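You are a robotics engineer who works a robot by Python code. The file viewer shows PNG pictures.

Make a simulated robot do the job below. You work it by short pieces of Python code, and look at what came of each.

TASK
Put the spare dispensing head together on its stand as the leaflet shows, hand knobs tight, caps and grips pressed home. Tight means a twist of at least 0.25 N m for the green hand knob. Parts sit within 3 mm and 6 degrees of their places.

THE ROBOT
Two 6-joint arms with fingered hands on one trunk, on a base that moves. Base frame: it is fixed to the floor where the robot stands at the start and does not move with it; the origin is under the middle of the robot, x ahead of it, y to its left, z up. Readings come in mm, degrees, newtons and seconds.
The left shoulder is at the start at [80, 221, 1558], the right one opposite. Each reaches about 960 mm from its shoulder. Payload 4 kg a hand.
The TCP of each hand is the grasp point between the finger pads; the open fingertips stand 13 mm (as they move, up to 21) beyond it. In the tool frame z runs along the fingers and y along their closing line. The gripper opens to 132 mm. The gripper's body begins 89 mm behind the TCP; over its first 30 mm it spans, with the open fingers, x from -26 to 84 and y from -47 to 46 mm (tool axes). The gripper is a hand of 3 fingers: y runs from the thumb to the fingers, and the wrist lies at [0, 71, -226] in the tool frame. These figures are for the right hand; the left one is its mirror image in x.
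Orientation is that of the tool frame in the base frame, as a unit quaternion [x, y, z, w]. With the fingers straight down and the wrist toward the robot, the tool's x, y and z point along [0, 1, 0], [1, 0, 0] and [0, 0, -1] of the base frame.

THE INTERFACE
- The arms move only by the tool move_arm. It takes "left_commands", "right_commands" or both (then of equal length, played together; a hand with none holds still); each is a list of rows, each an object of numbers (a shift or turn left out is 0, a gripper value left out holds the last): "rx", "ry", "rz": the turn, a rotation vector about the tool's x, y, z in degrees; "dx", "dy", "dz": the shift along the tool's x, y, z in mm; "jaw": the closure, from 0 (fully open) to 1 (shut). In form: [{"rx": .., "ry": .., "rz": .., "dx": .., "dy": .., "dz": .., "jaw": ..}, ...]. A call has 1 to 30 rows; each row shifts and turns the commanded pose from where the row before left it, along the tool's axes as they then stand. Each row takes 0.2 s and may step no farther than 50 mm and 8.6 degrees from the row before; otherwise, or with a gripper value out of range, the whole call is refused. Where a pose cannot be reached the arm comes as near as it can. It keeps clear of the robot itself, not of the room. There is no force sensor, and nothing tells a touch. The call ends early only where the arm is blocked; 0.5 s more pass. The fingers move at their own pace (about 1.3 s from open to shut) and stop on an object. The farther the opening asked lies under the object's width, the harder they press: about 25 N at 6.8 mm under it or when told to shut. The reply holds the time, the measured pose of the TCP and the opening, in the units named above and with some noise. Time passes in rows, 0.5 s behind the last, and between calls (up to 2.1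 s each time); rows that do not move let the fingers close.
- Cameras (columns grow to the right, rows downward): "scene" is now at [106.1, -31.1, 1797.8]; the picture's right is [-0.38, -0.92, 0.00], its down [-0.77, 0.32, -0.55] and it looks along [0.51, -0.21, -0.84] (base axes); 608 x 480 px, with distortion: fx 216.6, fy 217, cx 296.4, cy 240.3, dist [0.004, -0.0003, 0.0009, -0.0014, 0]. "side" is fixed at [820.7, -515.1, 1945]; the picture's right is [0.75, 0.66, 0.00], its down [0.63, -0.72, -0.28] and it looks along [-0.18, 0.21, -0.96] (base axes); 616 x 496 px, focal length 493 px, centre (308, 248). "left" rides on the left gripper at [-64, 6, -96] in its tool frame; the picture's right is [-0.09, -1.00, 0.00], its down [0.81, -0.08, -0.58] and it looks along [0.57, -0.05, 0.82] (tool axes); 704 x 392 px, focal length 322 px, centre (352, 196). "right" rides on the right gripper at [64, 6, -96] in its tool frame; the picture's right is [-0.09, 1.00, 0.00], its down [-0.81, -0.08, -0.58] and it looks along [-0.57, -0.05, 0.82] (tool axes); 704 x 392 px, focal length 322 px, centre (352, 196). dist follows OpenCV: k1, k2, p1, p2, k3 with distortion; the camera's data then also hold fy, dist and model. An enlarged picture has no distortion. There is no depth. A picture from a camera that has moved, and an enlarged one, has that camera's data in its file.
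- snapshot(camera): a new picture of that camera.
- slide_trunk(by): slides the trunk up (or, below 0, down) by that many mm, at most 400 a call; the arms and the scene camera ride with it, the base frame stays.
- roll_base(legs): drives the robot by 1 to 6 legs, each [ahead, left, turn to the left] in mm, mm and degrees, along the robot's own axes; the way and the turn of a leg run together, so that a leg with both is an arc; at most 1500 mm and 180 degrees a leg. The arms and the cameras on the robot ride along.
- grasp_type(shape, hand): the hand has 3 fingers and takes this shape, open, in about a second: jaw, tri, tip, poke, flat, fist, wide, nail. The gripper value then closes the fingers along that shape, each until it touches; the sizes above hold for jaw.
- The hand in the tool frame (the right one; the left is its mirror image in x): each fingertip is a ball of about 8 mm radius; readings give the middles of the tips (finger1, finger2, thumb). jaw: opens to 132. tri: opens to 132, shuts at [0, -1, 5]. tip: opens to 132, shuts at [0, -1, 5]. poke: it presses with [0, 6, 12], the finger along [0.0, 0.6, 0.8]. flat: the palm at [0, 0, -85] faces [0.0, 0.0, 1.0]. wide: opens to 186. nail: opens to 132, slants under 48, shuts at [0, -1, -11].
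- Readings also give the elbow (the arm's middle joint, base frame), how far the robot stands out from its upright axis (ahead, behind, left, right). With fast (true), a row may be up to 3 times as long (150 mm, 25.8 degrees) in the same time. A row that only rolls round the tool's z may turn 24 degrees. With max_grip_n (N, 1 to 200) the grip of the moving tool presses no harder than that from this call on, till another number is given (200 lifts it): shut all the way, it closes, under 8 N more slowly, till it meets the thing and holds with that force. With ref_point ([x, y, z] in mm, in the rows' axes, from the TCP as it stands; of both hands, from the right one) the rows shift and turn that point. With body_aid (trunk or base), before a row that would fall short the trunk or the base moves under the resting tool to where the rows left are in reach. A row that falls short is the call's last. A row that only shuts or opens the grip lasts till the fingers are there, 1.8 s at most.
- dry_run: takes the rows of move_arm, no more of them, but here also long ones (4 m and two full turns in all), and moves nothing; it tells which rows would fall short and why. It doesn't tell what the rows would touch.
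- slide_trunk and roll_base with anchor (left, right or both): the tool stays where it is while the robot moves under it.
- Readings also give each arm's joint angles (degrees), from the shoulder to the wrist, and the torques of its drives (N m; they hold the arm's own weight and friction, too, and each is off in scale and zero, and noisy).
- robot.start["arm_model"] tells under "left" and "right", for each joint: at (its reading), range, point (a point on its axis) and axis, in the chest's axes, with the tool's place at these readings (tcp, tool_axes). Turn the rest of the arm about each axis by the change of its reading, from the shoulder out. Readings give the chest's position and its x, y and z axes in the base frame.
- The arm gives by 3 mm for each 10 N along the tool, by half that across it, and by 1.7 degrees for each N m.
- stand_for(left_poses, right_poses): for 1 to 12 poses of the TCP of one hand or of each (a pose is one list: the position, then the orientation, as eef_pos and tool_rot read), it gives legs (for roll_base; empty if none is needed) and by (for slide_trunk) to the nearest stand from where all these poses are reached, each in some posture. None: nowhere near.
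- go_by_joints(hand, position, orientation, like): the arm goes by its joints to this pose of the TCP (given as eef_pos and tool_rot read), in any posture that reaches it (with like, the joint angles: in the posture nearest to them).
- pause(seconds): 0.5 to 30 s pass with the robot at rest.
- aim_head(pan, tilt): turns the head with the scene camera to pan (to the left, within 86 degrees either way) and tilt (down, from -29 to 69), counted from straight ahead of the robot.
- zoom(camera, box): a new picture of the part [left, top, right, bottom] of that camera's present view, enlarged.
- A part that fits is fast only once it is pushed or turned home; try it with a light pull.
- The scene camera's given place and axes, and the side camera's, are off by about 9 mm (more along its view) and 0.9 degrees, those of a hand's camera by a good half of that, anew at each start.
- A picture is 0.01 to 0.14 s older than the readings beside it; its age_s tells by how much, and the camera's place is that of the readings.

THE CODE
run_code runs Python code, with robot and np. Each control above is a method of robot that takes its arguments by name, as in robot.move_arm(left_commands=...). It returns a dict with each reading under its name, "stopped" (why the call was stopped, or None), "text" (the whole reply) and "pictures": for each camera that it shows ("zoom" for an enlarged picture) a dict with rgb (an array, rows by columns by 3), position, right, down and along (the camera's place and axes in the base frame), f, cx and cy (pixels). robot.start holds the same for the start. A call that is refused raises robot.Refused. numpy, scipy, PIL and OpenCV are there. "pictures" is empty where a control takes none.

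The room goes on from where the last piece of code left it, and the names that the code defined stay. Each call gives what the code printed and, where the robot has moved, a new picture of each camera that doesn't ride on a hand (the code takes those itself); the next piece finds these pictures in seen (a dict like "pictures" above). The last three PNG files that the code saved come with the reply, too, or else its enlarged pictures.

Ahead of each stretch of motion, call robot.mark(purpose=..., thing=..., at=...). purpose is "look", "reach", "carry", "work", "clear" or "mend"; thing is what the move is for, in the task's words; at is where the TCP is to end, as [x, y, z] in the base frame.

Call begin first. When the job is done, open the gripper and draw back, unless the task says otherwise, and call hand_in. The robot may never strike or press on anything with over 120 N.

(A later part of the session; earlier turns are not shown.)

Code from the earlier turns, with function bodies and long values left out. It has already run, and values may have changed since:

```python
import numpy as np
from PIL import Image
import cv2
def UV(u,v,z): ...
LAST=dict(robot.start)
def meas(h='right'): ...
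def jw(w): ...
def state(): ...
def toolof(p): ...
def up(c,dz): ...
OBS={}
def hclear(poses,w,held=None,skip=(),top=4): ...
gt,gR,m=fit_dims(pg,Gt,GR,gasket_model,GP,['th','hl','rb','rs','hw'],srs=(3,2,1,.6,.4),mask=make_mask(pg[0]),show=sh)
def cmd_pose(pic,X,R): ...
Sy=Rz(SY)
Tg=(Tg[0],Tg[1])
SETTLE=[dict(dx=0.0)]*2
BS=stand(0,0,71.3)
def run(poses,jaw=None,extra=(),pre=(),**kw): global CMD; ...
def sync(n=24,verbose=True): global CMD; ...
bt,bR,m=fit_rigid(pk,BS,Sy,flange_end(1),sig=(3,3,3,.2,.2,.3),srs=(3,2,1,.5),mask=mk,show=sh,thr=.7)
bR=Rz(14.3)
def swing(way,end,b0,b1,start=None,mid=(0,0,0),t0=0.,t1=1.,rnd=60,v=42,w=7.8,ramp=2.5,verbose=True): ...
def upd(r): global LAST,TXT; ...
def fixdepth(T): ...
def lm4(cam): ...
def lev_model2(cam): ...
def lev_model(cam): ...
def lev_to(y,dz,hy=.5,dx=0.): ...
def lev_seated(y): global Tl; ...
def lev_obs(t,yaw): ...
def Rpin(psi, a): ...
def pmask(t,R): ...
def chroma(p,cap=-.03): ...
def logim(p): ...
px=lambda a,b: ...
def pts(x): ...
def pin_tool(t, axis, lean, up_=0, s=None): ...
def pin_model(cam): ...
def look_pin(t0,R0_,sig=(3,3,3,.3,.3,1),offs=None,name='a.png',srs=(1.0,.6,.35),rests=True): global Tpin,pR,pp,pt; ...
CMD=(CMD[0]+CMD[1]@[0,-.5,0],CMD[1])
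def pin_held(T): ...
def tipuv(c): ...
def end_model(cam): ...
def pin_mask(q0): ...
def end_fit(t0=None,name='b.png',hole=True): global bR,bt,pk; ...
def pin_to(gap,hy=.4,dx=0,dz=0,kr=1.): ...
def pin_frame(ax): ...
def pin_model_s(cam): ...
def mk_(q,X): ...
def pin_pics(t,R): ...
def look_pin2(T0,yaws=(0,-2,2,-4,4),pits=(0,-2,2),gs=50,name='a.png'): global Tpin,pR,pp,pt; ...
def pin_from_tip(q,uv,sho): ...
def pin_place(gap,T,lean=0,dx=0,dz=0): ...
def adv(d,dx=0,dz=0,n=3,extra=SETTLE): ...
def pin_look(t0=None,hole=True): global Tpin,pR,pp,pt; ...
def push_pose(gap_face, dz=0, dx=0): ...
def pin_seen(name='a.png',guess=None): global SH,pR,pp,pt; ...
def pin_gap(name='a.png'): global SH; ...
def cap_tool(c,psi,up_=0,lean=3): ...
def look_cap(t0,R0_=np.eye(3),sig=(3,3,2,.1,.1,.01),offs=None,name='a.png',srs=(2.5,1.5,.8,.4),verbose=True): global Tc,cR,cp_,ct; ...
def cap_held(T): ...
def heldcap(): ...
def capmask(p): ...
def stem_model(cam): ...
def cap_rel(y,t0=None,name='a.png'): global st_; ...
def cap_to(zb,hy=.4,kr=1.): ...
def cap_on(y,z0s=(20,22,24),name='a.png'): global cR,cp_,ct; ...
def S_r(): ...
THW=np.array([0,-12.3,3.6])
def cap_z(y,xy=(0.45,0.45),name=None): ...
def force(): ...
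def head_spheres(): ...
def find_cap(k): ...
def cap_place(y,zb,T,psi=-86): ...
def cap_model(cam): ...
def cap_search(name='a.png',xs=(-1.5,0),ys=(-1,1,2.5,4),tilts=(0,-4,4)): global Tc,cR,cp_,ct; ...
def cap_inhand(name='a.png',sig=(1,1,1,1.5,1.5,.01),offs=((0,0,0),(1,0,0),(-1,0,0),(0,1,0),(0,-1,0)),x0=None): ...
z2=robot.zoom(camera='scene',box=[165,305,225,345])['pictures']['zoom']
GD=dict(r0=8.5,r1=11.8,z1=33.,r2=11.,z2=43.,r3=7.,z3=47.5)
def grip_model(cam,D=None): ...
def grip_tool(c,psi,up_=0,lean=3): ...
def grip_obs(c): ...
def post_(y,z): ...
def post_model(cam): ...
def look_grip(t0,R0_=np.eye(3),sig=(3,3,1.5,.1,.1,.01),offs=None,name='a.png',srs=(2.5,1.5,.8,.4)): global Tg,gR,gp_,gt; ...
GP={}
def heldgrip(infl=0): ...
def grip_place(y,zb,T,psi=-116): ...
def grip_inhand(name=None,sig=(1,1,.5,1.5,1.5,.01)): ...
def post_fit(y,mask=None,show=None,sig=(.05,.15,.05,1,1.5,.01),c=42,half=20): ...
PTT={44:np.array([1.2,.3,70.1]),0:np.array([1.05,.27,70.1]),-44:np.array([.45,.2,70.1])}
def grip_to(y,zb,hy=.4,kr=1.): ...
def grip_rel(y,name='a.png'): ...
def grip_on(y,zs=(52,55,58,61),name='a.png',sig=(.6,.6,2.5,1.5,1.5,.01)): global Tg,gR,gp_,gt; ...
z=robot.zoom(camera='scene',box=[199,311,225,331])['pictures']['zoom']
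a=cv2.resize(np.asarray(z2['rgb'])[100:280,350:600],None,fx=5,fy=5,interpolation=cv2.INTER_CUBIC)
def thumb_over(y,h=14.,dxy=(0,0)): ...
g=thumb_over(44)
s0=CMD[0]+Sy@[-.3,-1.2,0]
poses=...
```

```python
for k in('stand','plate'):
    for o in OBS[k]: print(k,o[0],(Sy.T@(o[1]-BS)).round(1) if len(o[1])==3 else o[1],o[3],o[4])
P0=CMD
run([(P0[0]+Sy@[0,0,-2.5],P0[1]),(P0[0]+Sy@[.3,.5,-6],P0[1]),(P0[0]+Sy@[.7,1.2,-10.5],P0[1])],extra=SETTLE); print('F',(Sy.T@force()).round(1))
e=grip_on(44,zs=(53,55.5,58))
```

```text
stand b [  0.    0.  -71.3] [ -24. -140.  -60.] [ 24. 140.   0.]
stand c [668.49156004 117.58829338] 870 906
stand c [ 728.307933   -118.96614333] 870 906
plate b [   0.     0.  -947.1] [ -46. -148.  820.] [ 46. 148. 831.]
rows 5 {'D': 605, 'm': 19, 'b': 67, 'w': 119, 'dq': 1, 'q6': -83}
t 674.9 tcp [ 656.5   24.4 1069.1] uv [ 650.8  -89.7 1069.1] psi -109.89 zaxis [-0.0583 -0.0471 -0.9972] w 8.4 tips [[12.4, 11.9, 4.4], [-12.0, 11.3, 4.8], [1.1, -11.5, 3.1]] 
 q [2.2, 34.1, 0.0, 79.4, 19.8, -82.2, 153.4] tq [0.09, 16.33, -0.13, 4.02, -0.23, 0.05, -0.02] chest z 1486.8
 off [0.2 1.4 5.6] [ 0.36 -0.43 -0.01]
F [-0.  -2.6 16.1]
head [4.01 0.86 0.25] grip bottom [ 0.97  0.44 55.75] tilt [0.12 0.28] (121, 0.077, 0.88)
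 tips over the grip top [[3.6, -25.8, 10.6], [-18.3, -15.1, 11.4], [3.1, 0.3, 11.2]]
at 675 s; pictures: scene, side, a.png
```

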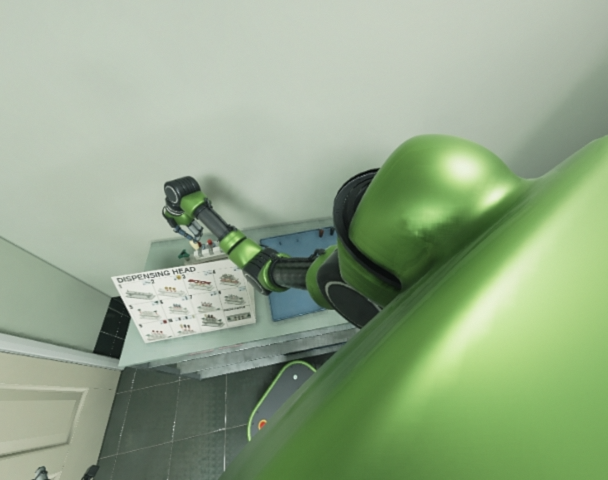

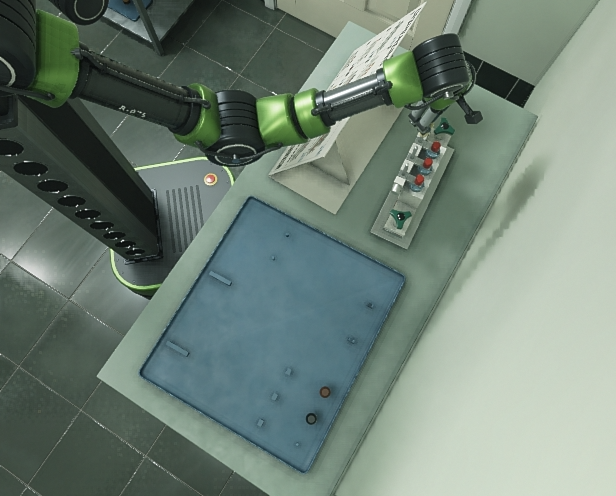

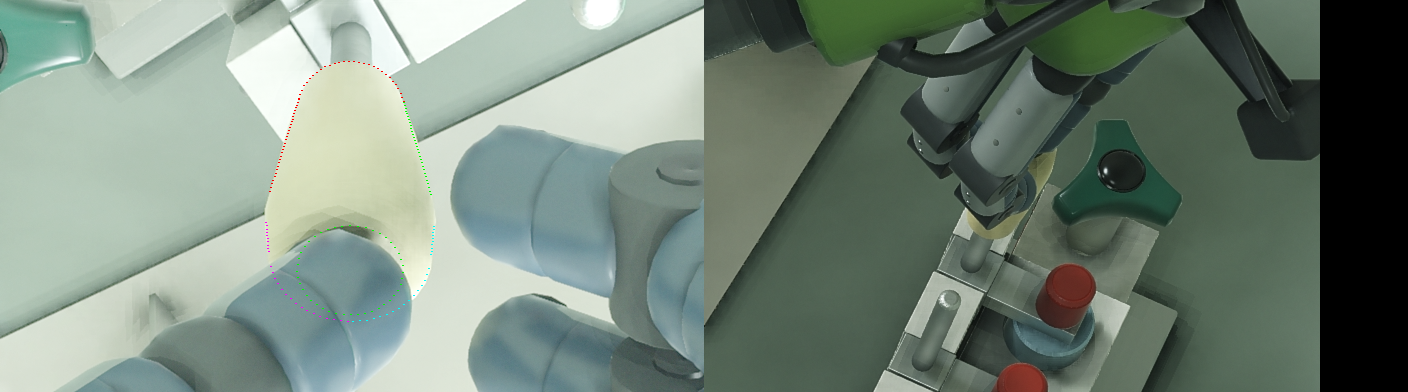

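```python
run([(CMD[0]+Sy@[-.2,.2,-3.3],CMD[1]),(CMD[0]+Sy@[-.4,.4,-6],CMD[1])],extra=SETTLE); print('F',(Sy.T@force()).round(1))
e=grip_on(44,zs=(53,55.5,58))
```

```text
rows 4 {'D': 609, 'm': 19, 'b': 66, 'w': 120, 'dq': 0, 'q6': -81}
t 676.4 tcp [ 656.3   24.5 1069.4] uv [ 650.6  -89.6 1069.4] psi -109.9 zaxis [-0.0518 -0.0416 -0.9978] w 7.7 tips [[12.4, 11.9, 4.4], [-12.0, 11.3, 4.8], [1.1, -11.5, 3.1]] 
 q [2.2, 34.0, 0.0, 79.4, 19.9, -81.7, 153.2] tq [-0.49, 8.35, -0.15, -1.4, -0.36, -0.19, -0.04] chest z 1485.7
 off [ 0.4  1.2 11.9] [ 0.68 -0.8  -0.  ]
F [-0.5 -5.4 30.4]
head [ 5.62  0.13 -0.12] grip bottom [ 1.46  0.42 57.71] tilt [ 2.05 -0.8 ] (116, 0.06, 0.94)
 tips over the grip top [[1.1, -24.7, 8.9], [-20.8, -14.0, 9.6], [0.6, 1.3, 9.6]]
at 676 s; pictures: scene, side, a.png
```

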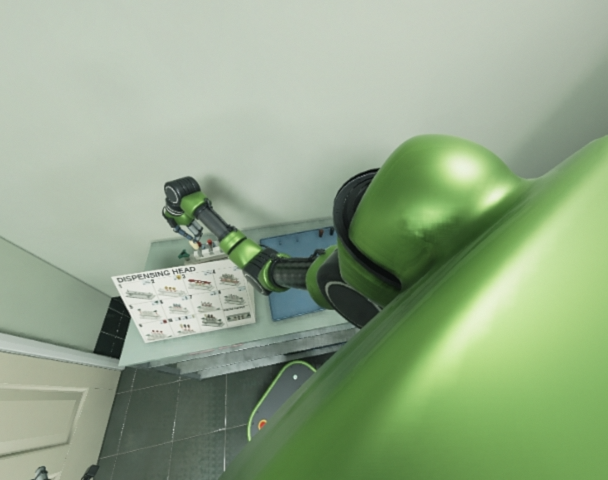

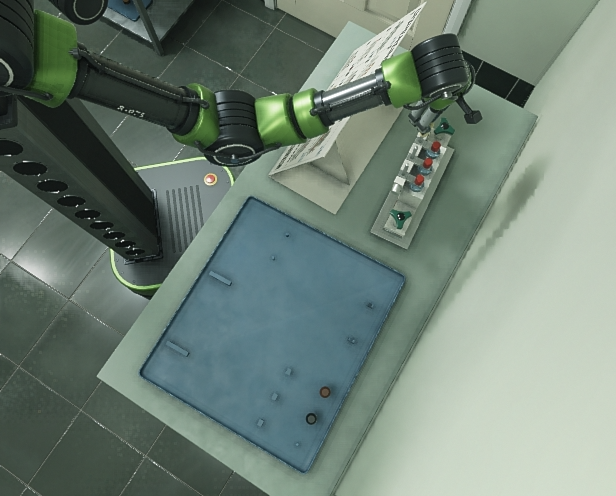

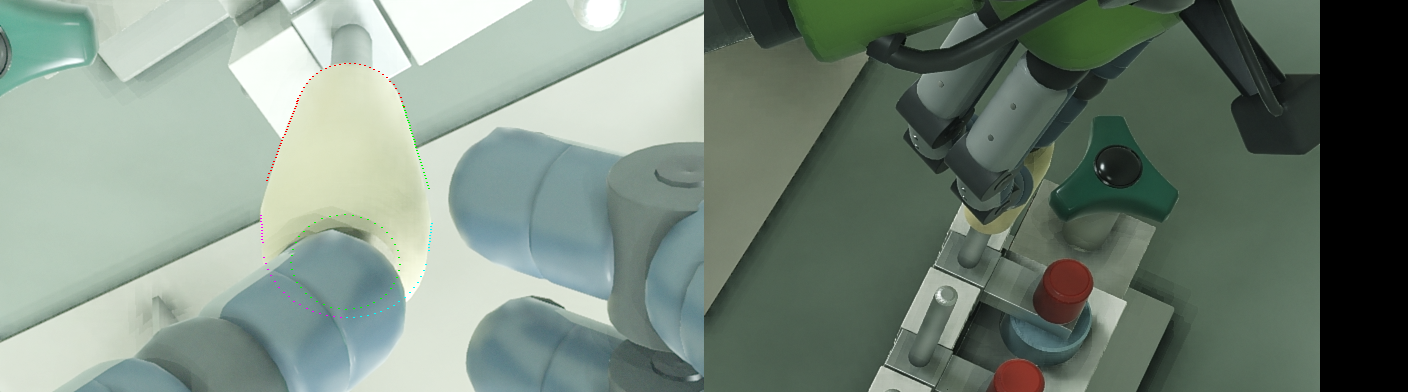

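```python
sync(40)
robot.mark(purpose='work',thing='light pull to try the cream grip',at=[float(v) for v in P0[0]+Sy@[5.5,14.5,-30]])
R_=P0[1]
a=(P0[0]+Sy@[0,0,1.5],R_); b=(P0[0]+Sy@[5.2,14.3,1.0],R_)
poses=[(P0[0]+Sy@[.2,.8,-9],R_),a,(a[0]*.5+b[0]*.5,R_),b,up(b,-10),up(b,-22),up(b,-29)]
run(poses,jaw=[jw(8),jw(8),jw(31),jw(31),jw(31),jw(31),jw(31)],extra=SETTLE) if False else None
run(poses[:4],jaw=[jw(8),jw(8),jw(31),jw(31)],extra=SETTLE)
e=grip_on(44,zs=(55.5,58))
```

```text
sync n 40 rms 1.01 drift [-0.    0.25  0.2 ] [ 0.11 -0.   -0.01] meas-cmd [ 4.400e-01  9.600e-01  1.167e+01  5.700e-01 -8.000e-01  1.000e-02]
rows 6 {'D': 616, 'm': 18, 'b': 69, 'w': 116, 'dq': 2, 'q6': -83}
t 677.9 tcp [ 659.9   34.3 1074.1] uv [ 655.9  -80.6 1074.1] psi -109.99 zaxis [-0.0632 -0.0566 -0.9964] w 30.2 tips [[12.4, 23.8, 5.3], [-10.8, 22.5, 5.0], [0.2, -24.4, 3.6]] 
 q [1.6, 36.1, 0.0, 77.2, 19.5, -82.3, 153.9] tq [0.34, 25.94, -0.2, 10.25, 0.09, 0.45, 0.0] chest z 1486.3
 off [ 2.4 -2.5 -0.9] [-0.19 -0.15 -0.11]
head [ 3.44 -0.21 -0.48] grip bottom [ 1.86 -0.48 58.01] tilt [ 0.55 -0.04] (180, 0.049, 0.91)
 tips over the grip top [[2.7, -25.2, 14.0], [-17.9, -14.4, 15.4], [11.5, 23.8, 13.1]]
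at 678 s; pictures: scene, side, a.png
```

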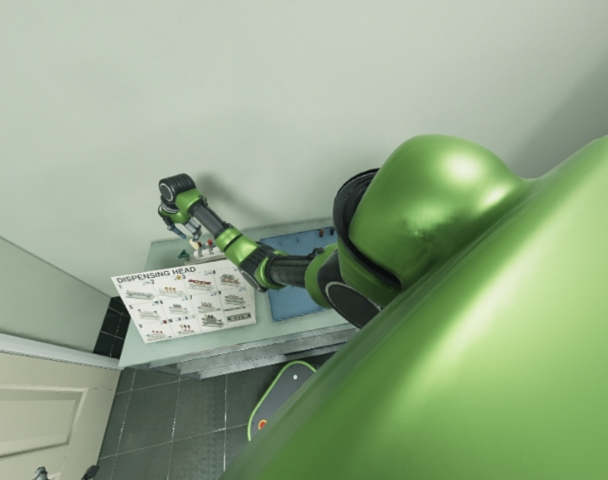

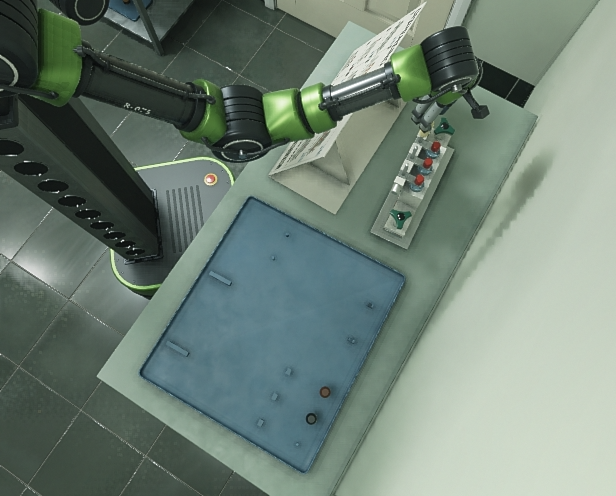

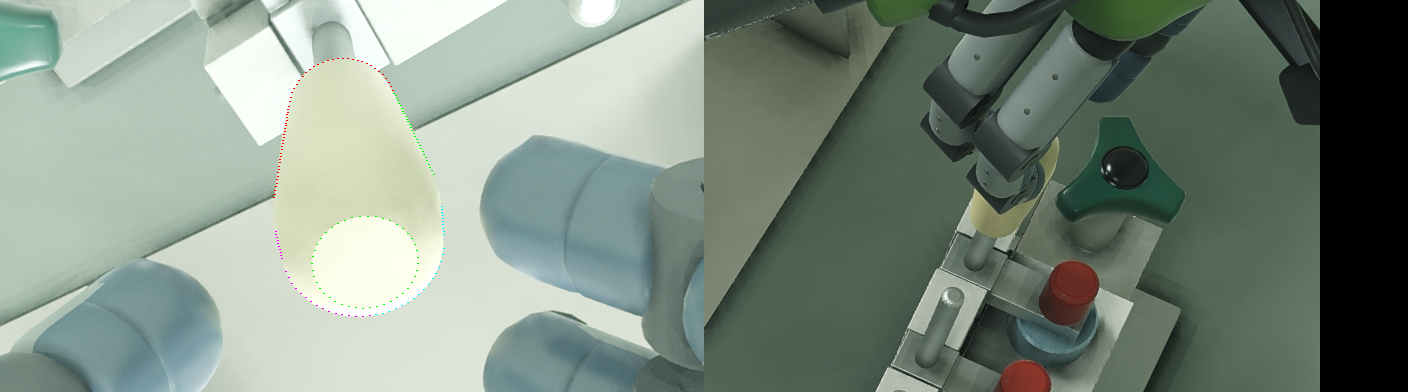

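```python
b=(CMD[0]+Sy@[-.4,-1.0,0],CMD[1])
run([up(b,-6),up(b,-18),up(b,-27),up(b,-30.5)],extra=SETTLE)
e=grip_on(44,zs=(55.5,58))
```

```text
rows 6 {'D': 621, 'm': 19, 'b': 62, 'w': 116, 'dq': 2, 'q6': -81}
t 679.2 tcp [ 659.3   37.1 1044.8] uv [ 655.8  -77.7 1044.8] psi -109.99 zaxis [-0.0632 -0.0566 -0.9964] w 30.1 tips [[12.4, 23.8, 5.3], [-10.8, 22.5, 5.0], [0.2, -24.4, 3.6]] 
 q [1.6, 35.0, 0.0, 73.9, 19.7, -78.1, 152.4] tq [0.73, 25.45, -0.15, 9.86, 0.13, 0.48, -0.03] chest z 1486.3
 off [1.9 1.4 0.3] [-0.19 -0.15 -0.11]
head [4.81 0.28 0.82] grip bottom [ 1.88 -0.44 57.63] tilt [ 0.46 -0.13] (176, 0.053, 0.94)
 tips over the grip top [[3.3, -24.1, -16.1], [-17.3, -13.3, -14.6], [12.1, 24.9, -16.9]]
at 679 s; pictures: scene, side, a.png
```

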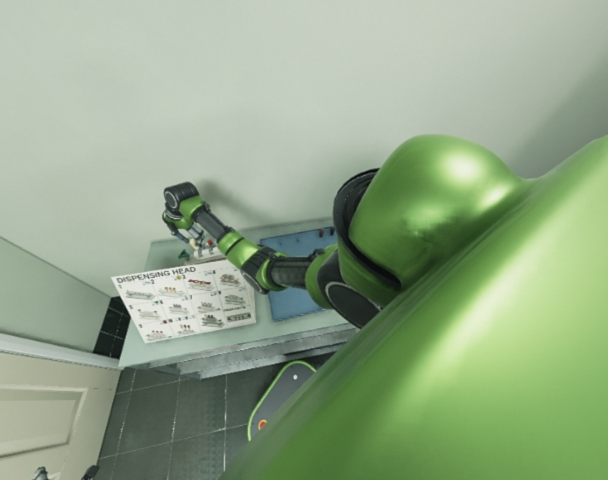

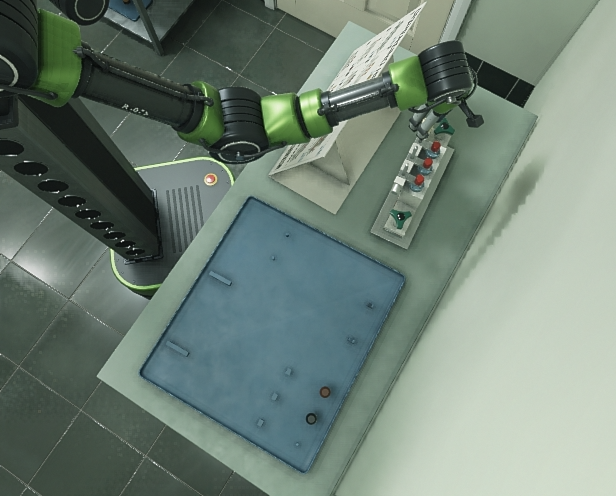

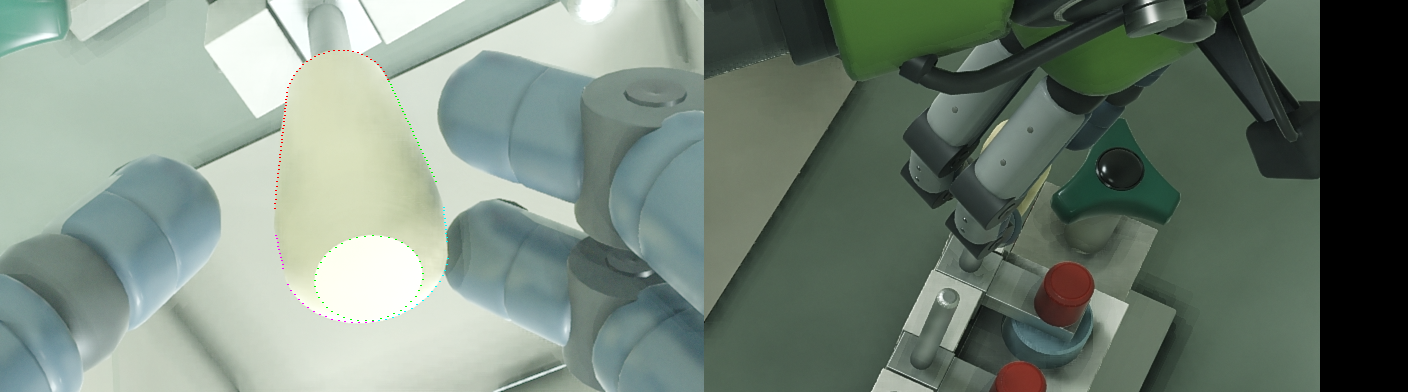

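```python
b=(CMD[0]+Sy@[-1.6,-1.2,0],CMD[1])
run([b],jaw=[jw(26)],extra=[dict(jaw=jw(12))],max_grip_n=6)
tqA=np.array(LAST['right_joint torques']); e0=grip_on(44,zs=(55.5,58),name='b.png')
run([up(b,2.5),up(b,5)],extra=SETTLE); print('F',(Sy.T@force()).round(1))
e=grip_on(44,zs=(55.5,58,61,63))
```

```text
rows 2 {'D': 619, 'm': 20, 'b': 61, 'w': 118, 'dq': 0, 'q6': -78}
t 680.7 tcp [ 658.4   35.2 1044.4] uv [ 654.5  -79.4 1044.4] psi -109.99 zaxis [-0.0632 -0.0566 -0.9964] w 17.7 tips [[11.6, 16.4, 5.3], [-11.7, 17.3, 5.4], [-0.3, -16.2, 4.5]] 
 q [1.5, 34.6, 0.0, 74.5, 19.7, -78.3, 152.6] tq [0.79, 27.14, -0.17, 10.15, 0.11, 0.48, -0.04] chest z 1486.3
 off [ 2.3  1.  -0.1] [-0.19 -0.15 -0.11]
head [ 5.17 -0.17  0.21] grip bottom [ 2.03 -0.7  57.84] tilt [ 0.67 -0.4 ] (141, 0.034, 0.94)
 tips over the grip top [[2.9, -17.2, -17.0], [-18.6, -8.4, -15.7], [5.5, 17.4, -17.7]]
rows 4 {'D': 618, 'm': 19, 'b': 62, 'w': 118, 'dq': 0, 'q6': -79}
t 681.5 tcp [ 656.2   33.3 1047.4] uv [ 652.   -80.9 1047.4] psi -109.87 zaxis [-0.0631 -0.0567 -0.9964] w 17.0 tips [[11.6, 16.4, 5.3], [-12.4, 16.4, 5.0], [-0.8, -17.0, 4.1]] 
 q [1.6, 34.3, 0.0, 75.6, 19.7, -79.1, 152.8] tq [0.72, 29.49, -0.11, 13.46, 0.17, 0.47, 0.03] chest z 1485.8
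 off [ 0.1 -0.9 -2.1] [-0.19 -0.15 -0.  ]
F [-0.1  2.1 -7.2]
head [ 5.17 -1.39 -0.02] grip bottom [-4.000e-02 -1.200e+00  5.587e+01] tilt [0.54 1.85] (84, 0.058, 0.85)
 tips over the grip top [[4.3, -20.5, -12.4], [-17.5, -10.6, -10.8], [6.8, 15.0, -12.8]]
at 682 s; pictures: scene, side, b.png, a.png
```

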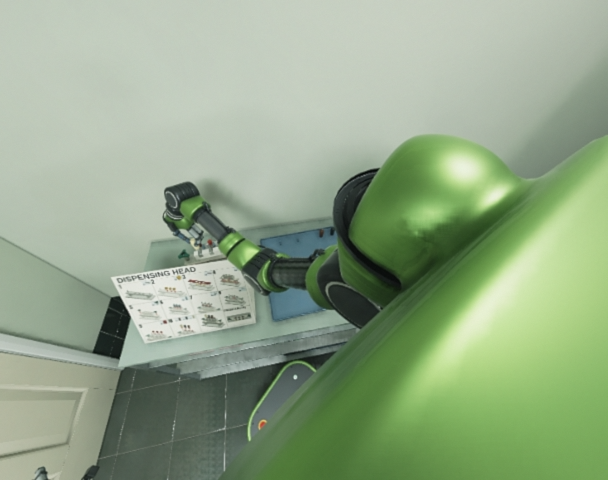

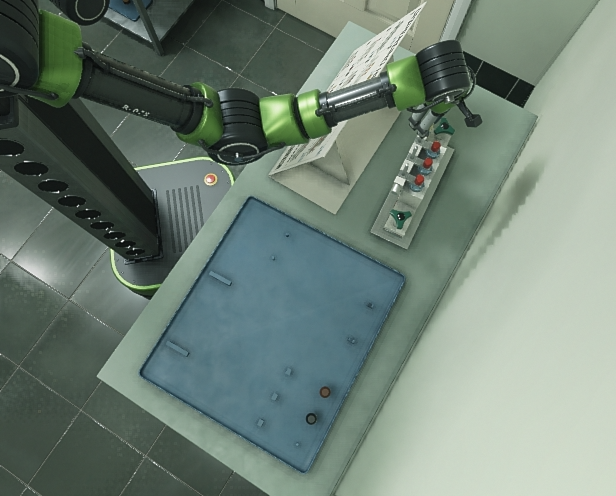

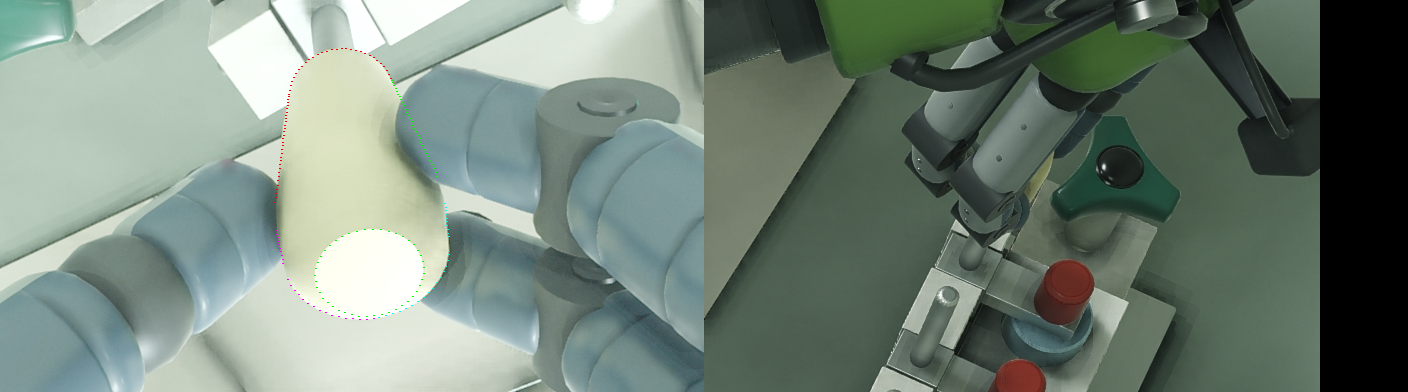

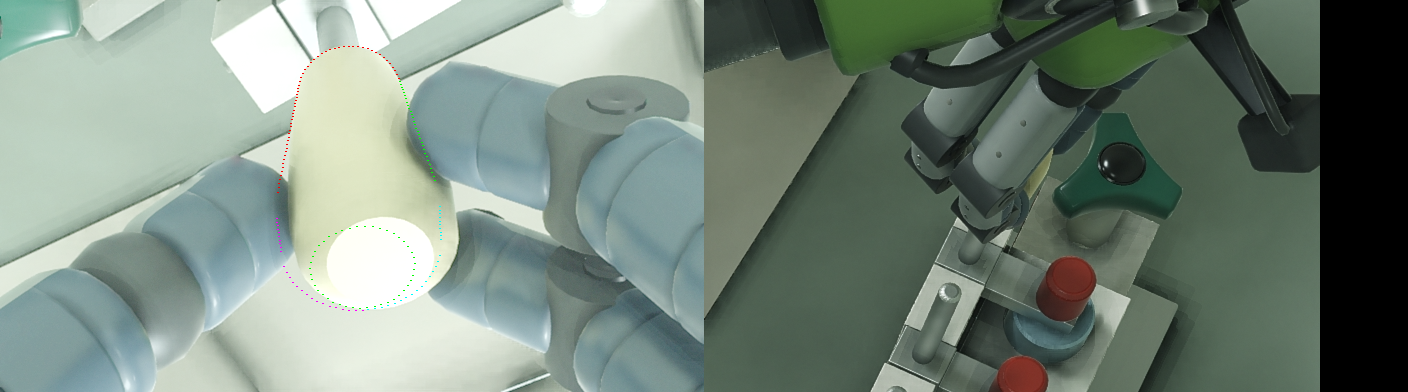

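```python
robot.mark(purpose='clear',thing='cream grip',at=[float(v) for v in CMD[0]+[0,0,45]])
upd(robot.move_arm(right_commands=[dict(jaw=jw(33))])); state(); sync(40)
e=grip_on(44,zs=(55.5,58,61))
OBS['gL']=grip_obs(post_(44,57)+Sy@[1.5,0,0])
hov=grip_tool(GP['black']+[-.5,0,0],-160,30)
poses,qs=swing([CMD[0]+[0,0,72],UV(690,-260,1090),UV(720,-490,1000),hov[0]+[0,0,45]],hov,-1,-1,t0=.15,t1=.85,rnd=50,v=38,ramp=3)
print(hclear(poses,33,top=6)); print(np.array([p[0] for p in poses]).round()[[0,1,2,3,4,5,-4,-3,-2,-1]])
```

```text
t 682.7 tcp [ 657.1   32.8 1049.3] uv [ 652.8  -81.6 1049.3] psi -109.87 zaxis [-0.0631 -0.0567 -0.9964] w 32.4 tips [[12.0, 23.9, 5.0], [-12.3, 24.5, 4.5], [0.3, -24.6, 3.9]] 
 q [1.6, 34.5, 0.0, 75.6, 19.7, -79.2, 152.8] tq [0.22, 25.23, -0.13, 10.48, 0.07, 0.37, 0.01] chest z 1486.8
sync n 40 rms 0.97 drift [-0.1   0.03 -0.35] [-0.05 -0.11 -0.  ] meas-cmd [ 1.1  -1.42  0.12 -0.13 -0.04  0.  ]
head [5.57 0.02 0.03] grip bottom [ 0.68 -0.22 57.57] tilt [ 0.39 -0.07] (174, 0.052, 0.95)
 tips over the grip top [[1.1, -26.9, -10.8], [-21.2, -17.4, -9.0], [10.4, 22.1, -12.3]]
rows 23 margin 19 board,wall [65. 54.] max dq [ 4.  4. 10.  1.  1.  2.] J6 near 0 [-62.9 -62.9] qmax 111.0
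[('gL', 2.0), ('black', 10.7), ('lM', 27.6), ('lL', 30.3), ('brown', 41.8), ('tray', 52.4)]
[[ 656.   34. 1055.]
 [ 656.   34. 1073.]
 [ 657.   31. 1104.]
 [ 670.   -0. 1115.]
 [ 684.  -34. 1109.]
 [ 697.  -69. 1102.]
 [ 857. -543.  942.]
 [ 862. -557.  916.]
 [ 862. -557.  899.]
 [ 862. -557.  894.]]
at 683 s; pictures: scene, side, a.png
```

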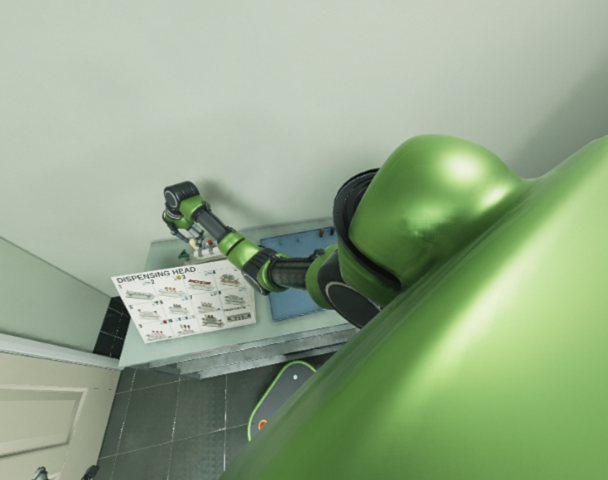

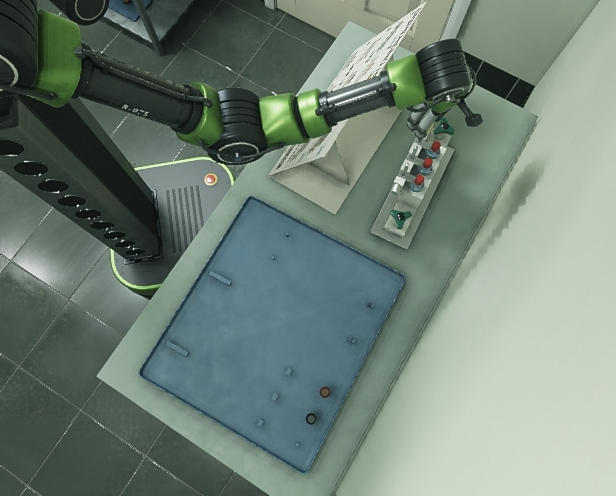

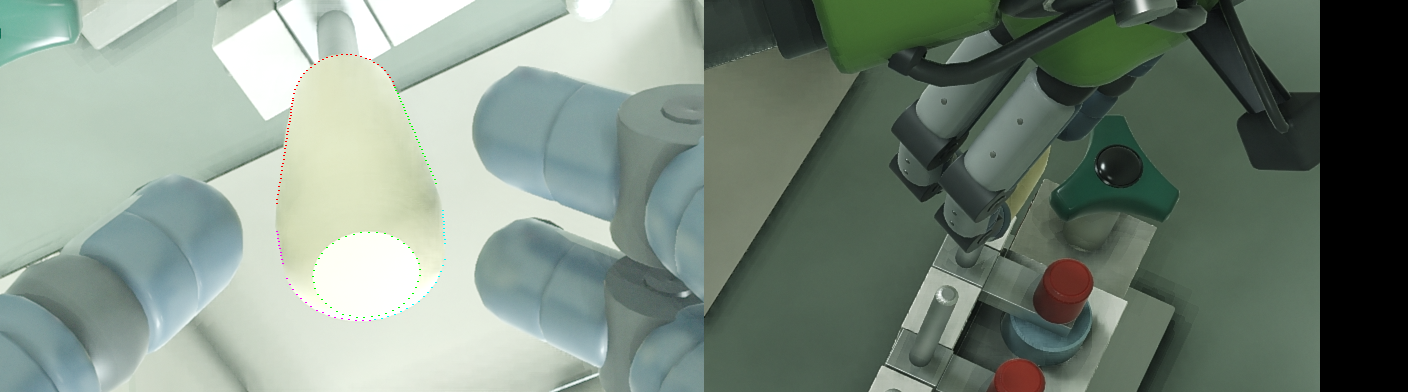

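```python
robot.mark(purpose='reach',thing='black grip',at=[float(v) for v in grip_tool(GP['black'],-160)[0]])
run(poses,extra=SETTLE); sync(40)
sh=look_grip(GP['black'])
```

```text
rows 25 {'D': 650, 'm': 19, 'b': 65, 'w': 54, 'dq': 10, 'q6': -78}
t 688.5 tcp [ 860.1 -557.7  891.4] uv [ 750.4 -698.3  891.4] psi -160.14 zaxis [-0.0445 -0.025  -0.9987] w 33.0 tips [[12.0, 23.9, 5.0], [-12.3, 24.5, 4.5], [0.5, -26.0, 3.6]] 
 q [64.5, 25.0, 0.0, 64.6, 27.3, -63.3, 130.6] tq [-0.29, 21.91, -0.14, 10.55, 0.07, 0.38, 0.04] chest z 1486.6
 off [-1.5 -0.5 -2.3] [ 0.06 -0.05 -0.14]
sync n 40 rms 0.98 drift [-0.03 -0.17  0.3 ] [-0.07  0.06  0.03] meas-cmd [-1.45 -0.33 -2.56  0.13 -0.11 -0.17]
grip [ 859.47 -556.46  825.59] axis [0.001 0.002 1.   ] (176, 0.074, 0.89) grip point in tool [-2.51  0.22 32.52] bottom [-2.52 -1.39 65.48] w 33.0
  tip 0 h 61.6 r 26.6  tip 1 h 62.2 r 24.9  tip 2 h 60.6 r 27.8
at 689 s; pictures: scene, side, a.png
```

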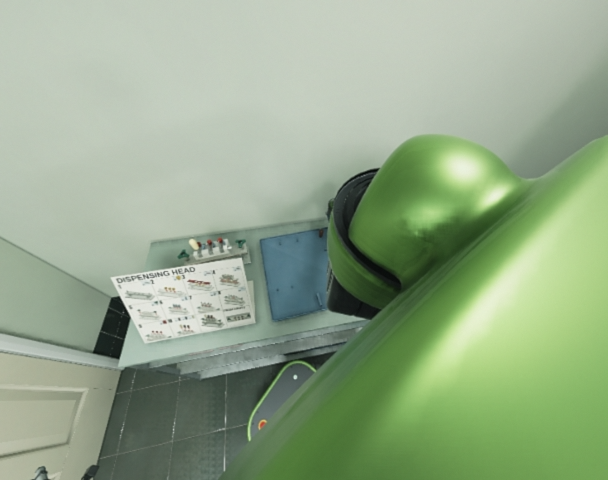

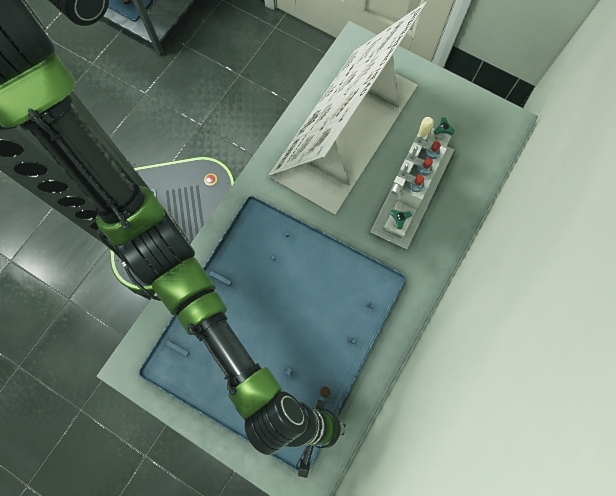

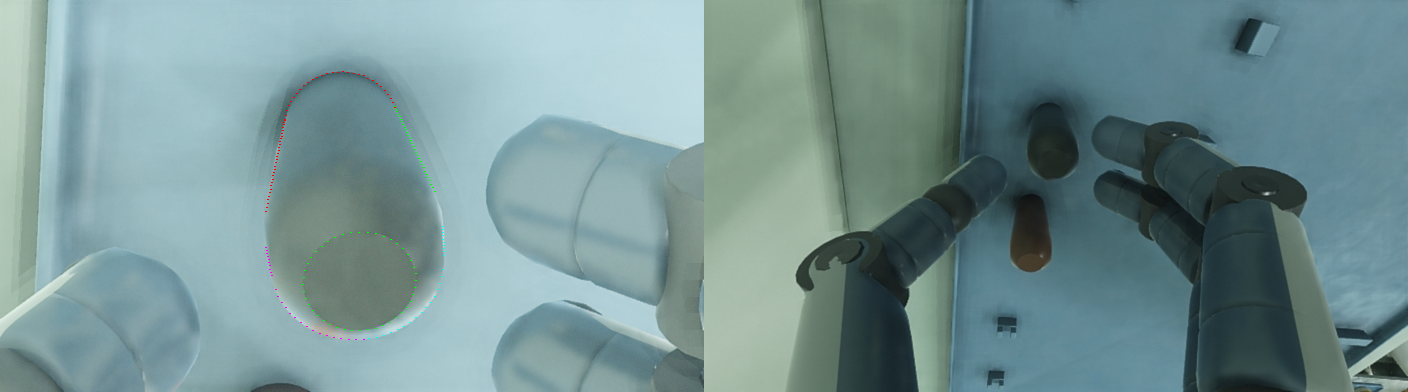

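```python
def grip_down(psi=-160):
    g=cmd_pose(gp_[0],*grip_tool(gt,psi,0)); g=(g[0]+.5*(meas()[0]-CMD[0]),g[1]); print((g[0]-CMD[0]).round(2))
    run([(np.r_[g[0][:2],g[0][2]+21],g[1]),(g[0]+[0,0,10],g[1]),(g[0]+[0,0,2.5],g[1]),g],extra=SETTLE)
    return look_grip(gt)
sh=grip_down()
```

```text
[ -1.77   2.07 -29.26]
rows 6 {'D': 664, 'm': 42, 'b': 284, 'w': 55, 'dq': 2, 'q6': -62}
t 689.8 tcp [ 861.5 -553.6  865.1] uv [ 752.5 -694.5  865.1] psi -160.13 zaxis [-0.0545 -0.0262 -0.9982] w 33.0 tips [[12.0, 23.9, 5.0], [-12.3, 24.5, 4.5], [0.5, -26.0, 3.6]] 
 q [64.1, 26.0, 0.0, 58.7, 28.1, -59.2, 128.7] tq [0.52, 22.01, -0.15, 9.83, 0.15, 0.4, -0.02] chest z 1486.6
 off [1.7 1.7 0.4] [ 0.04  0.32 -0.35]
grip [ 859.99 -555.44  826.35] axis [-0.001  0.002  1.   ] (178, 0.067, 0.83) grip point in tool [1.27 2.67 5.84] bottom [ 1.41  0.77 38.78] w 33.0
  tip 0 h 35.0 r 23.7  tip 1 h 35.6 r 25.6  tip 2 h 33.6 r 28.8
at 690 s; pictures: scene, side, a.png
```

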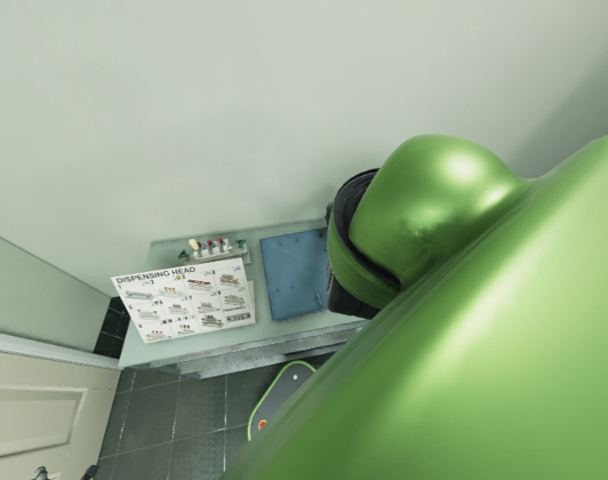

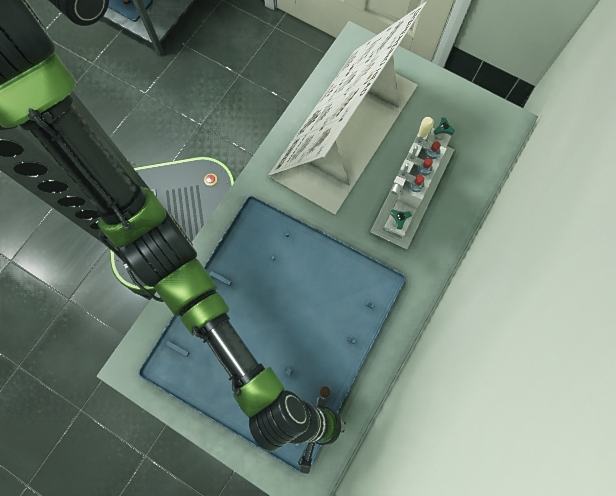

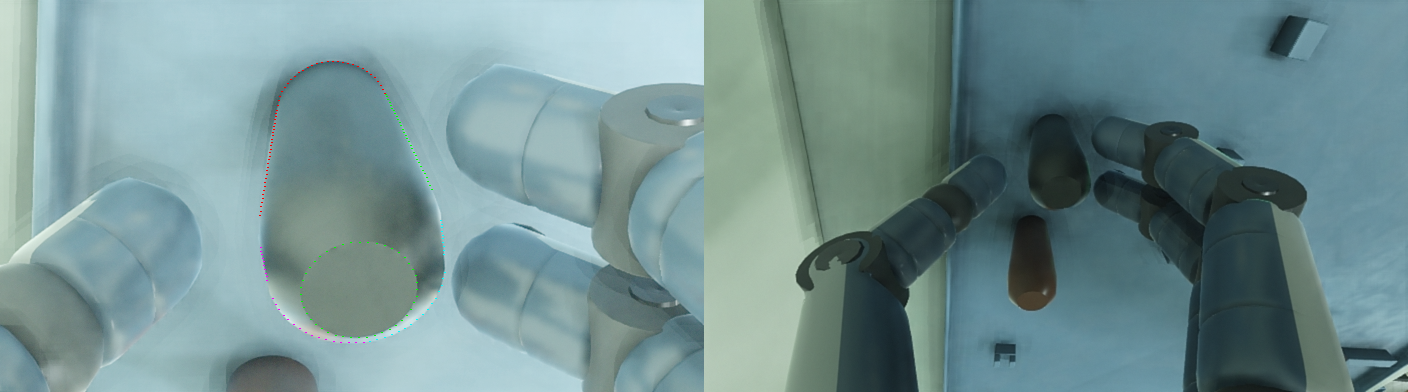

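```python
c=(CMD[0]+CMD[1]@[0.6,0.6,0.8],CMD[1])
run([c],jaw=[jw(28)],extra=[dict(jaw=jw(12))],max_grip_n=6)
sh=look_grip(gt,sig=(1.5,1.5,.7,2,2,.01),offs=[(0,0,0),(1,0,0),(-1,0,0),(0,1,0),(0,-1,0)],srs=(1.5,.8,.4))
OBS.pop('black'); sync(40)
hov=grip_place(0,100,Tg,-114)
poses,qs=swing([CMD[0]+[0,0,100],UV(715,-450,1045),UV(685,-250,1095)],hov,-1,-1,t0=.12,t1=.88,rnd=60,v=38,ramp=3)
print(hclear(poses[1:],17,held=heldgrip(),top=5))
```

```text
rows 2 {'D': 664, 'm': 43, 'b': 285, 'w': 55, 'dq': 0, 'q6': -58}
t 691.4 tcp [ 861.2 -554.7  863.4] uv [ 752.  -695.6  863.4] psi -160.13 zaxis [-0.0545 -0.0262 -0.9982] w 18.7 tips [[11.5, 16.6, 5.7], [-12.5, 16.2, 4.7], [0.4, -15.9, 3.0]] 
 q [64.2, 26.1, 0.0, 58.2, 28.2, -58.9, 128.5] tq [0.31, 22.56, -0.07, 10.44, 0.12, 0.36, 0.01] chest z 1486.6
 off [ 1.7  1.4 -0.5] [ 0.04  0.32 -0.35]
grip [ 861.27 -556.53  826.63] axis [-0.004  0.005  1.   ] (137, 0.04, 0.95) grip point in tool [0.79 1.84 3.07] bottom [ 1.13 -0.08 36.02] w 18.7
  tip 0 h 31.1 r 18.3  tip 1 h 32.3 r 19.6  tip 2 h 32.0 r 17.7
sync n 40 rms 0.98 drift [0.15 0.11 0.14] [ 0.08 -0.   -0.03] meas-cmd [ 1.52  1.33 -0.68 -0.03  0.33 -0.31]
rows 22 margin 16 board,wall [71. 56.] max dq [ 4.  4. 10.  1.  2.  2.] J6 near 0 [-58.5 -58.5] qmax 111.0
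[('tray', 15.1), ('gL', 22.2), ('lM', 24.6), ('lR', 30.5), ('brown', 36.0)]
at 691 s; pictures: scene, side, a.png
```

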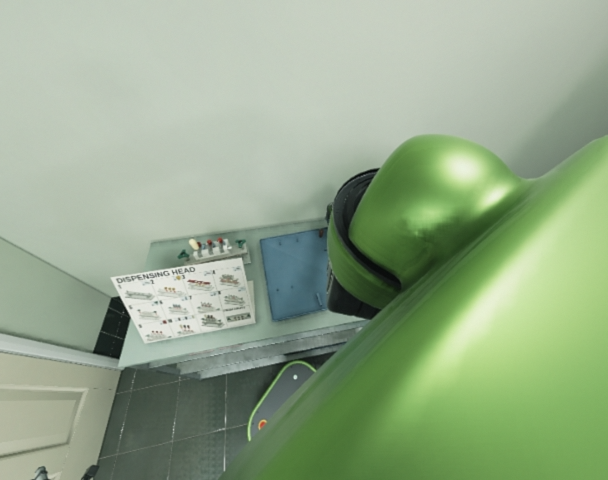

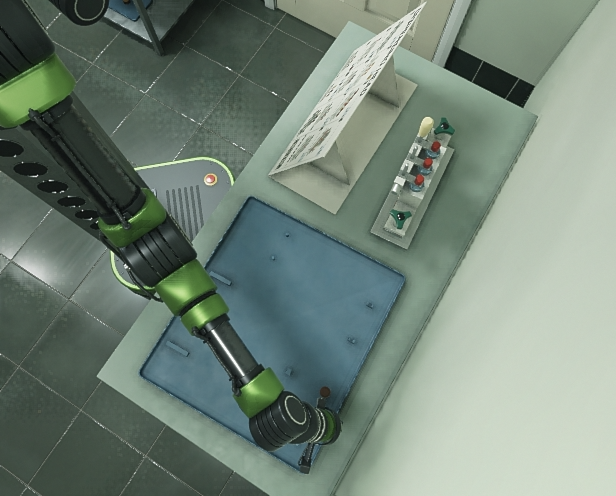

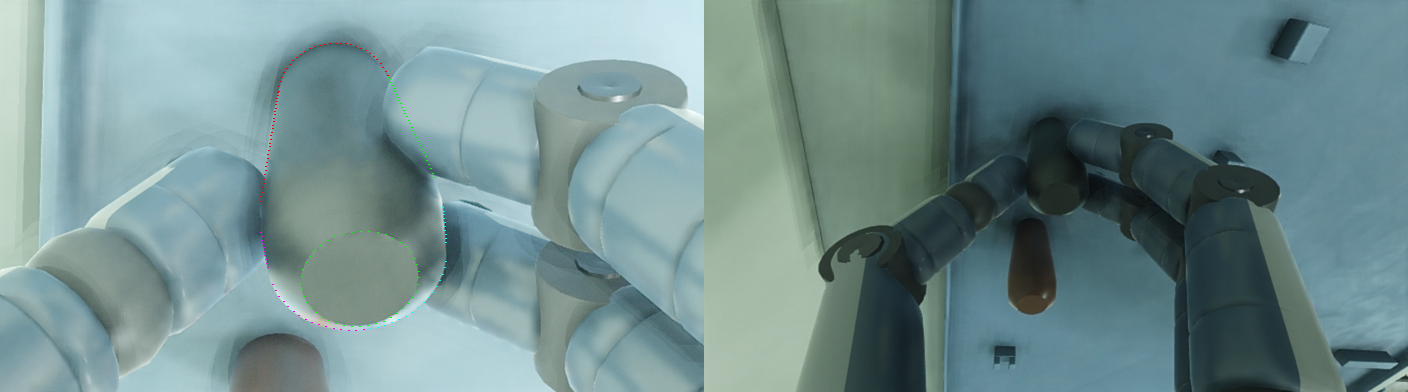

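```python
hov=grip_place(0,86,Tg,-114); hov=(hov[0]+Sy@[.5,0,0],hov[1])
poses,qs=swing([CMD[0]+[0,0,100],UV(715,-450,1045),UV(680,-230,1098)],hov,-1,-1,t0=.12,t1=.88,rnd=60,v=38,ramp=3)
print(hclear(poses[1:],17,held=heldgrip(),top=5))
robot.mark(purpose='carry',thing='black grip onto the middle lever post',at=[float(v) for v in grip_place(0,58,Tg,-114)[0]])
run(poses,extra=SETTLE); sync(40)
_hs2=head_spheres
GRD=[44]
def head_spheres(): return _hs2()+[[*(bt+bR@[-35,y,z]),r] for y in GRD for z,r in[(60,10.5),(70,11.3),(80,12),(91,13),(100,12)]]
bt=BS+Sy@[5,0,0]
e=grip_rel(0)
```

```text
rows 22 margin 17 board,wall [67. 56.] max dq [ 4.  4. 10.  1.  2.  2.] J6 near 0 [-58.5 -58.5] qmax 112.0
[('lM', 10.6), ('gL', 12.5), ('tray', 15.2), ('lR', 23.1), ('lL', 34.2)]
rows 24 {'D': 658, 'm': 17, 'b': 67, 'w': 56, 'dq': 10, 'q6': -83}
t 696.8 tcp [ 666.1   -5.3 1068.4] uv [ 655.1 -120.7 1068.4] psi -113.98 zaxis [-0.0252 -0.0573 -0.998 ] w 17.2 tips [[12.7, 14.9, 5.0], [-12.5, 16.2, 4.7], [-0.1, -15.6, 4.2]] 
 q [3.8, 30.8, 0.0, 85.4, 16.9, -83.4, 155.2] tq [0.87, 25.11, -0.14, 9.53, 0.06, 0.47, -0.04] chest z 1486.3
 off [-1.2  0.1 -1. ] [-0.2   0.06 -0.02]
sync n 40 rms 0.98 drift [ 0.34  0.03 -0.64] [-0.14 -0.06 -0.04] meas-cmd [-1.53  0.09 -0.37 -0.06  0.12  0.03]
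grip [ 668.97   -5.42 1032.15] axis [0.007 0.014 1.   ] (134, 0.031, 0.99) grip point in tool [0.96 1.51 3.36] bottom [ 1.21  0.04 36.33] w 17.2
  tip 0 h 31.9 r 17.8  tip 1 h 32.4 r 20.0  tip 2 h 31.4 r 17.1
head [5.35 0.08 0.6 ] | grip bottom - post top [ 0.03  2.19 14.37] tilt to post [-0.38  0.54]
at 697 s; pictures: scene, side, a.png
```

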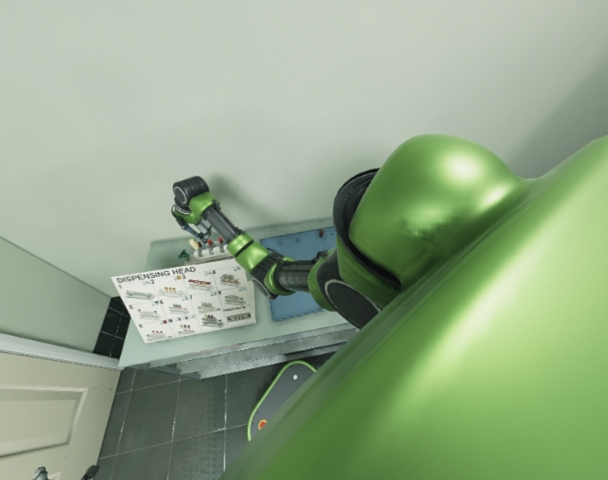

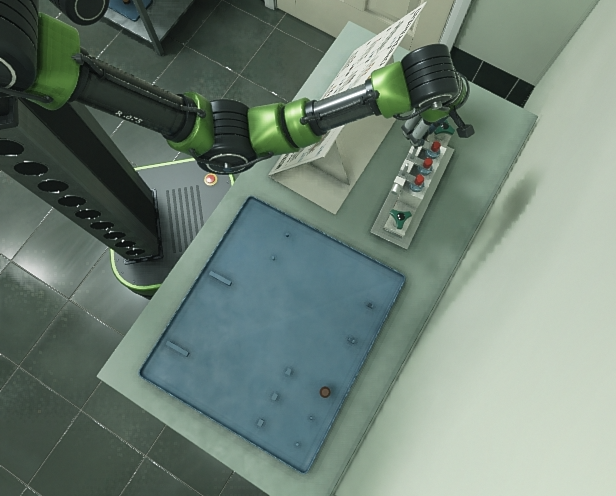

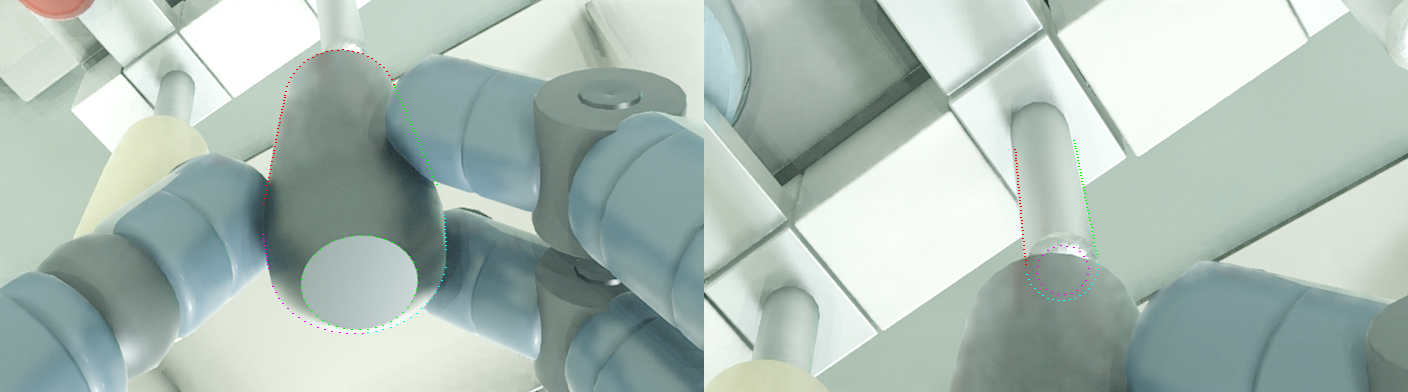

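```python
GB=np.array([.6,-.35,0])
c=grip_to(0,73.3,hy=.5,kr=.7); c=(c[0]+bR@GB,c[1]); print((c[0]-CMD[0]).round(2))
run([(c[0]+[0,0,5],c[1]),(c[0]+[0,0,1],c[1]),c],extra=SETTLE)
e=grip_rel(0)
```

```text
[  0.73  -2.49 -11.33]
rows 5 {'D': 584, 'm': 18, 'b': 62, 'w': 119, 'dq': 1, 'q6': -82}
t 697.9 tcp [ 667.1   -8.  1057.4] uv [ 655.6 -123.5 1057.4] psi -113.98 zaxis [-0.0302 -0.0487 -0.9984] w 17.2 tips [[12.7, 14.9, 5.0], [-12.5, 16.2, 4.7], [-0.1, -15.6, 4.2]] 
 q [4.2, 29.7, 0.0, 85.0, 17.5, -81.8, 154.4] tq [0.12, 23.59, -0.11, 10.38, 0.03, 0.46, 0.02] chest z 1486.3
 off [-1.3 -0.1 -0. ] [0.14 0.06 0.02]
grip [ 669.3    -8.83 1020.25] axis [0.008 0.007 1.   ] (135, 0.03, 0.97) grip point in tool [0.95 1.51 3.39] bottom [ 1.21  0.05 36.36] w 17.2
  tip 0 h 31.9 r 17.9  tip 1 h 32.4 r 20.0  tip 2 h 31.4 r 17.1
head [ 4.62 -0.2   0.82] | grip bottom - post top [ 0.16 -0.85  2.2 ] tilt to post [-0.44  0.14]
at 698 s; pictures: scene, side, a.png
```

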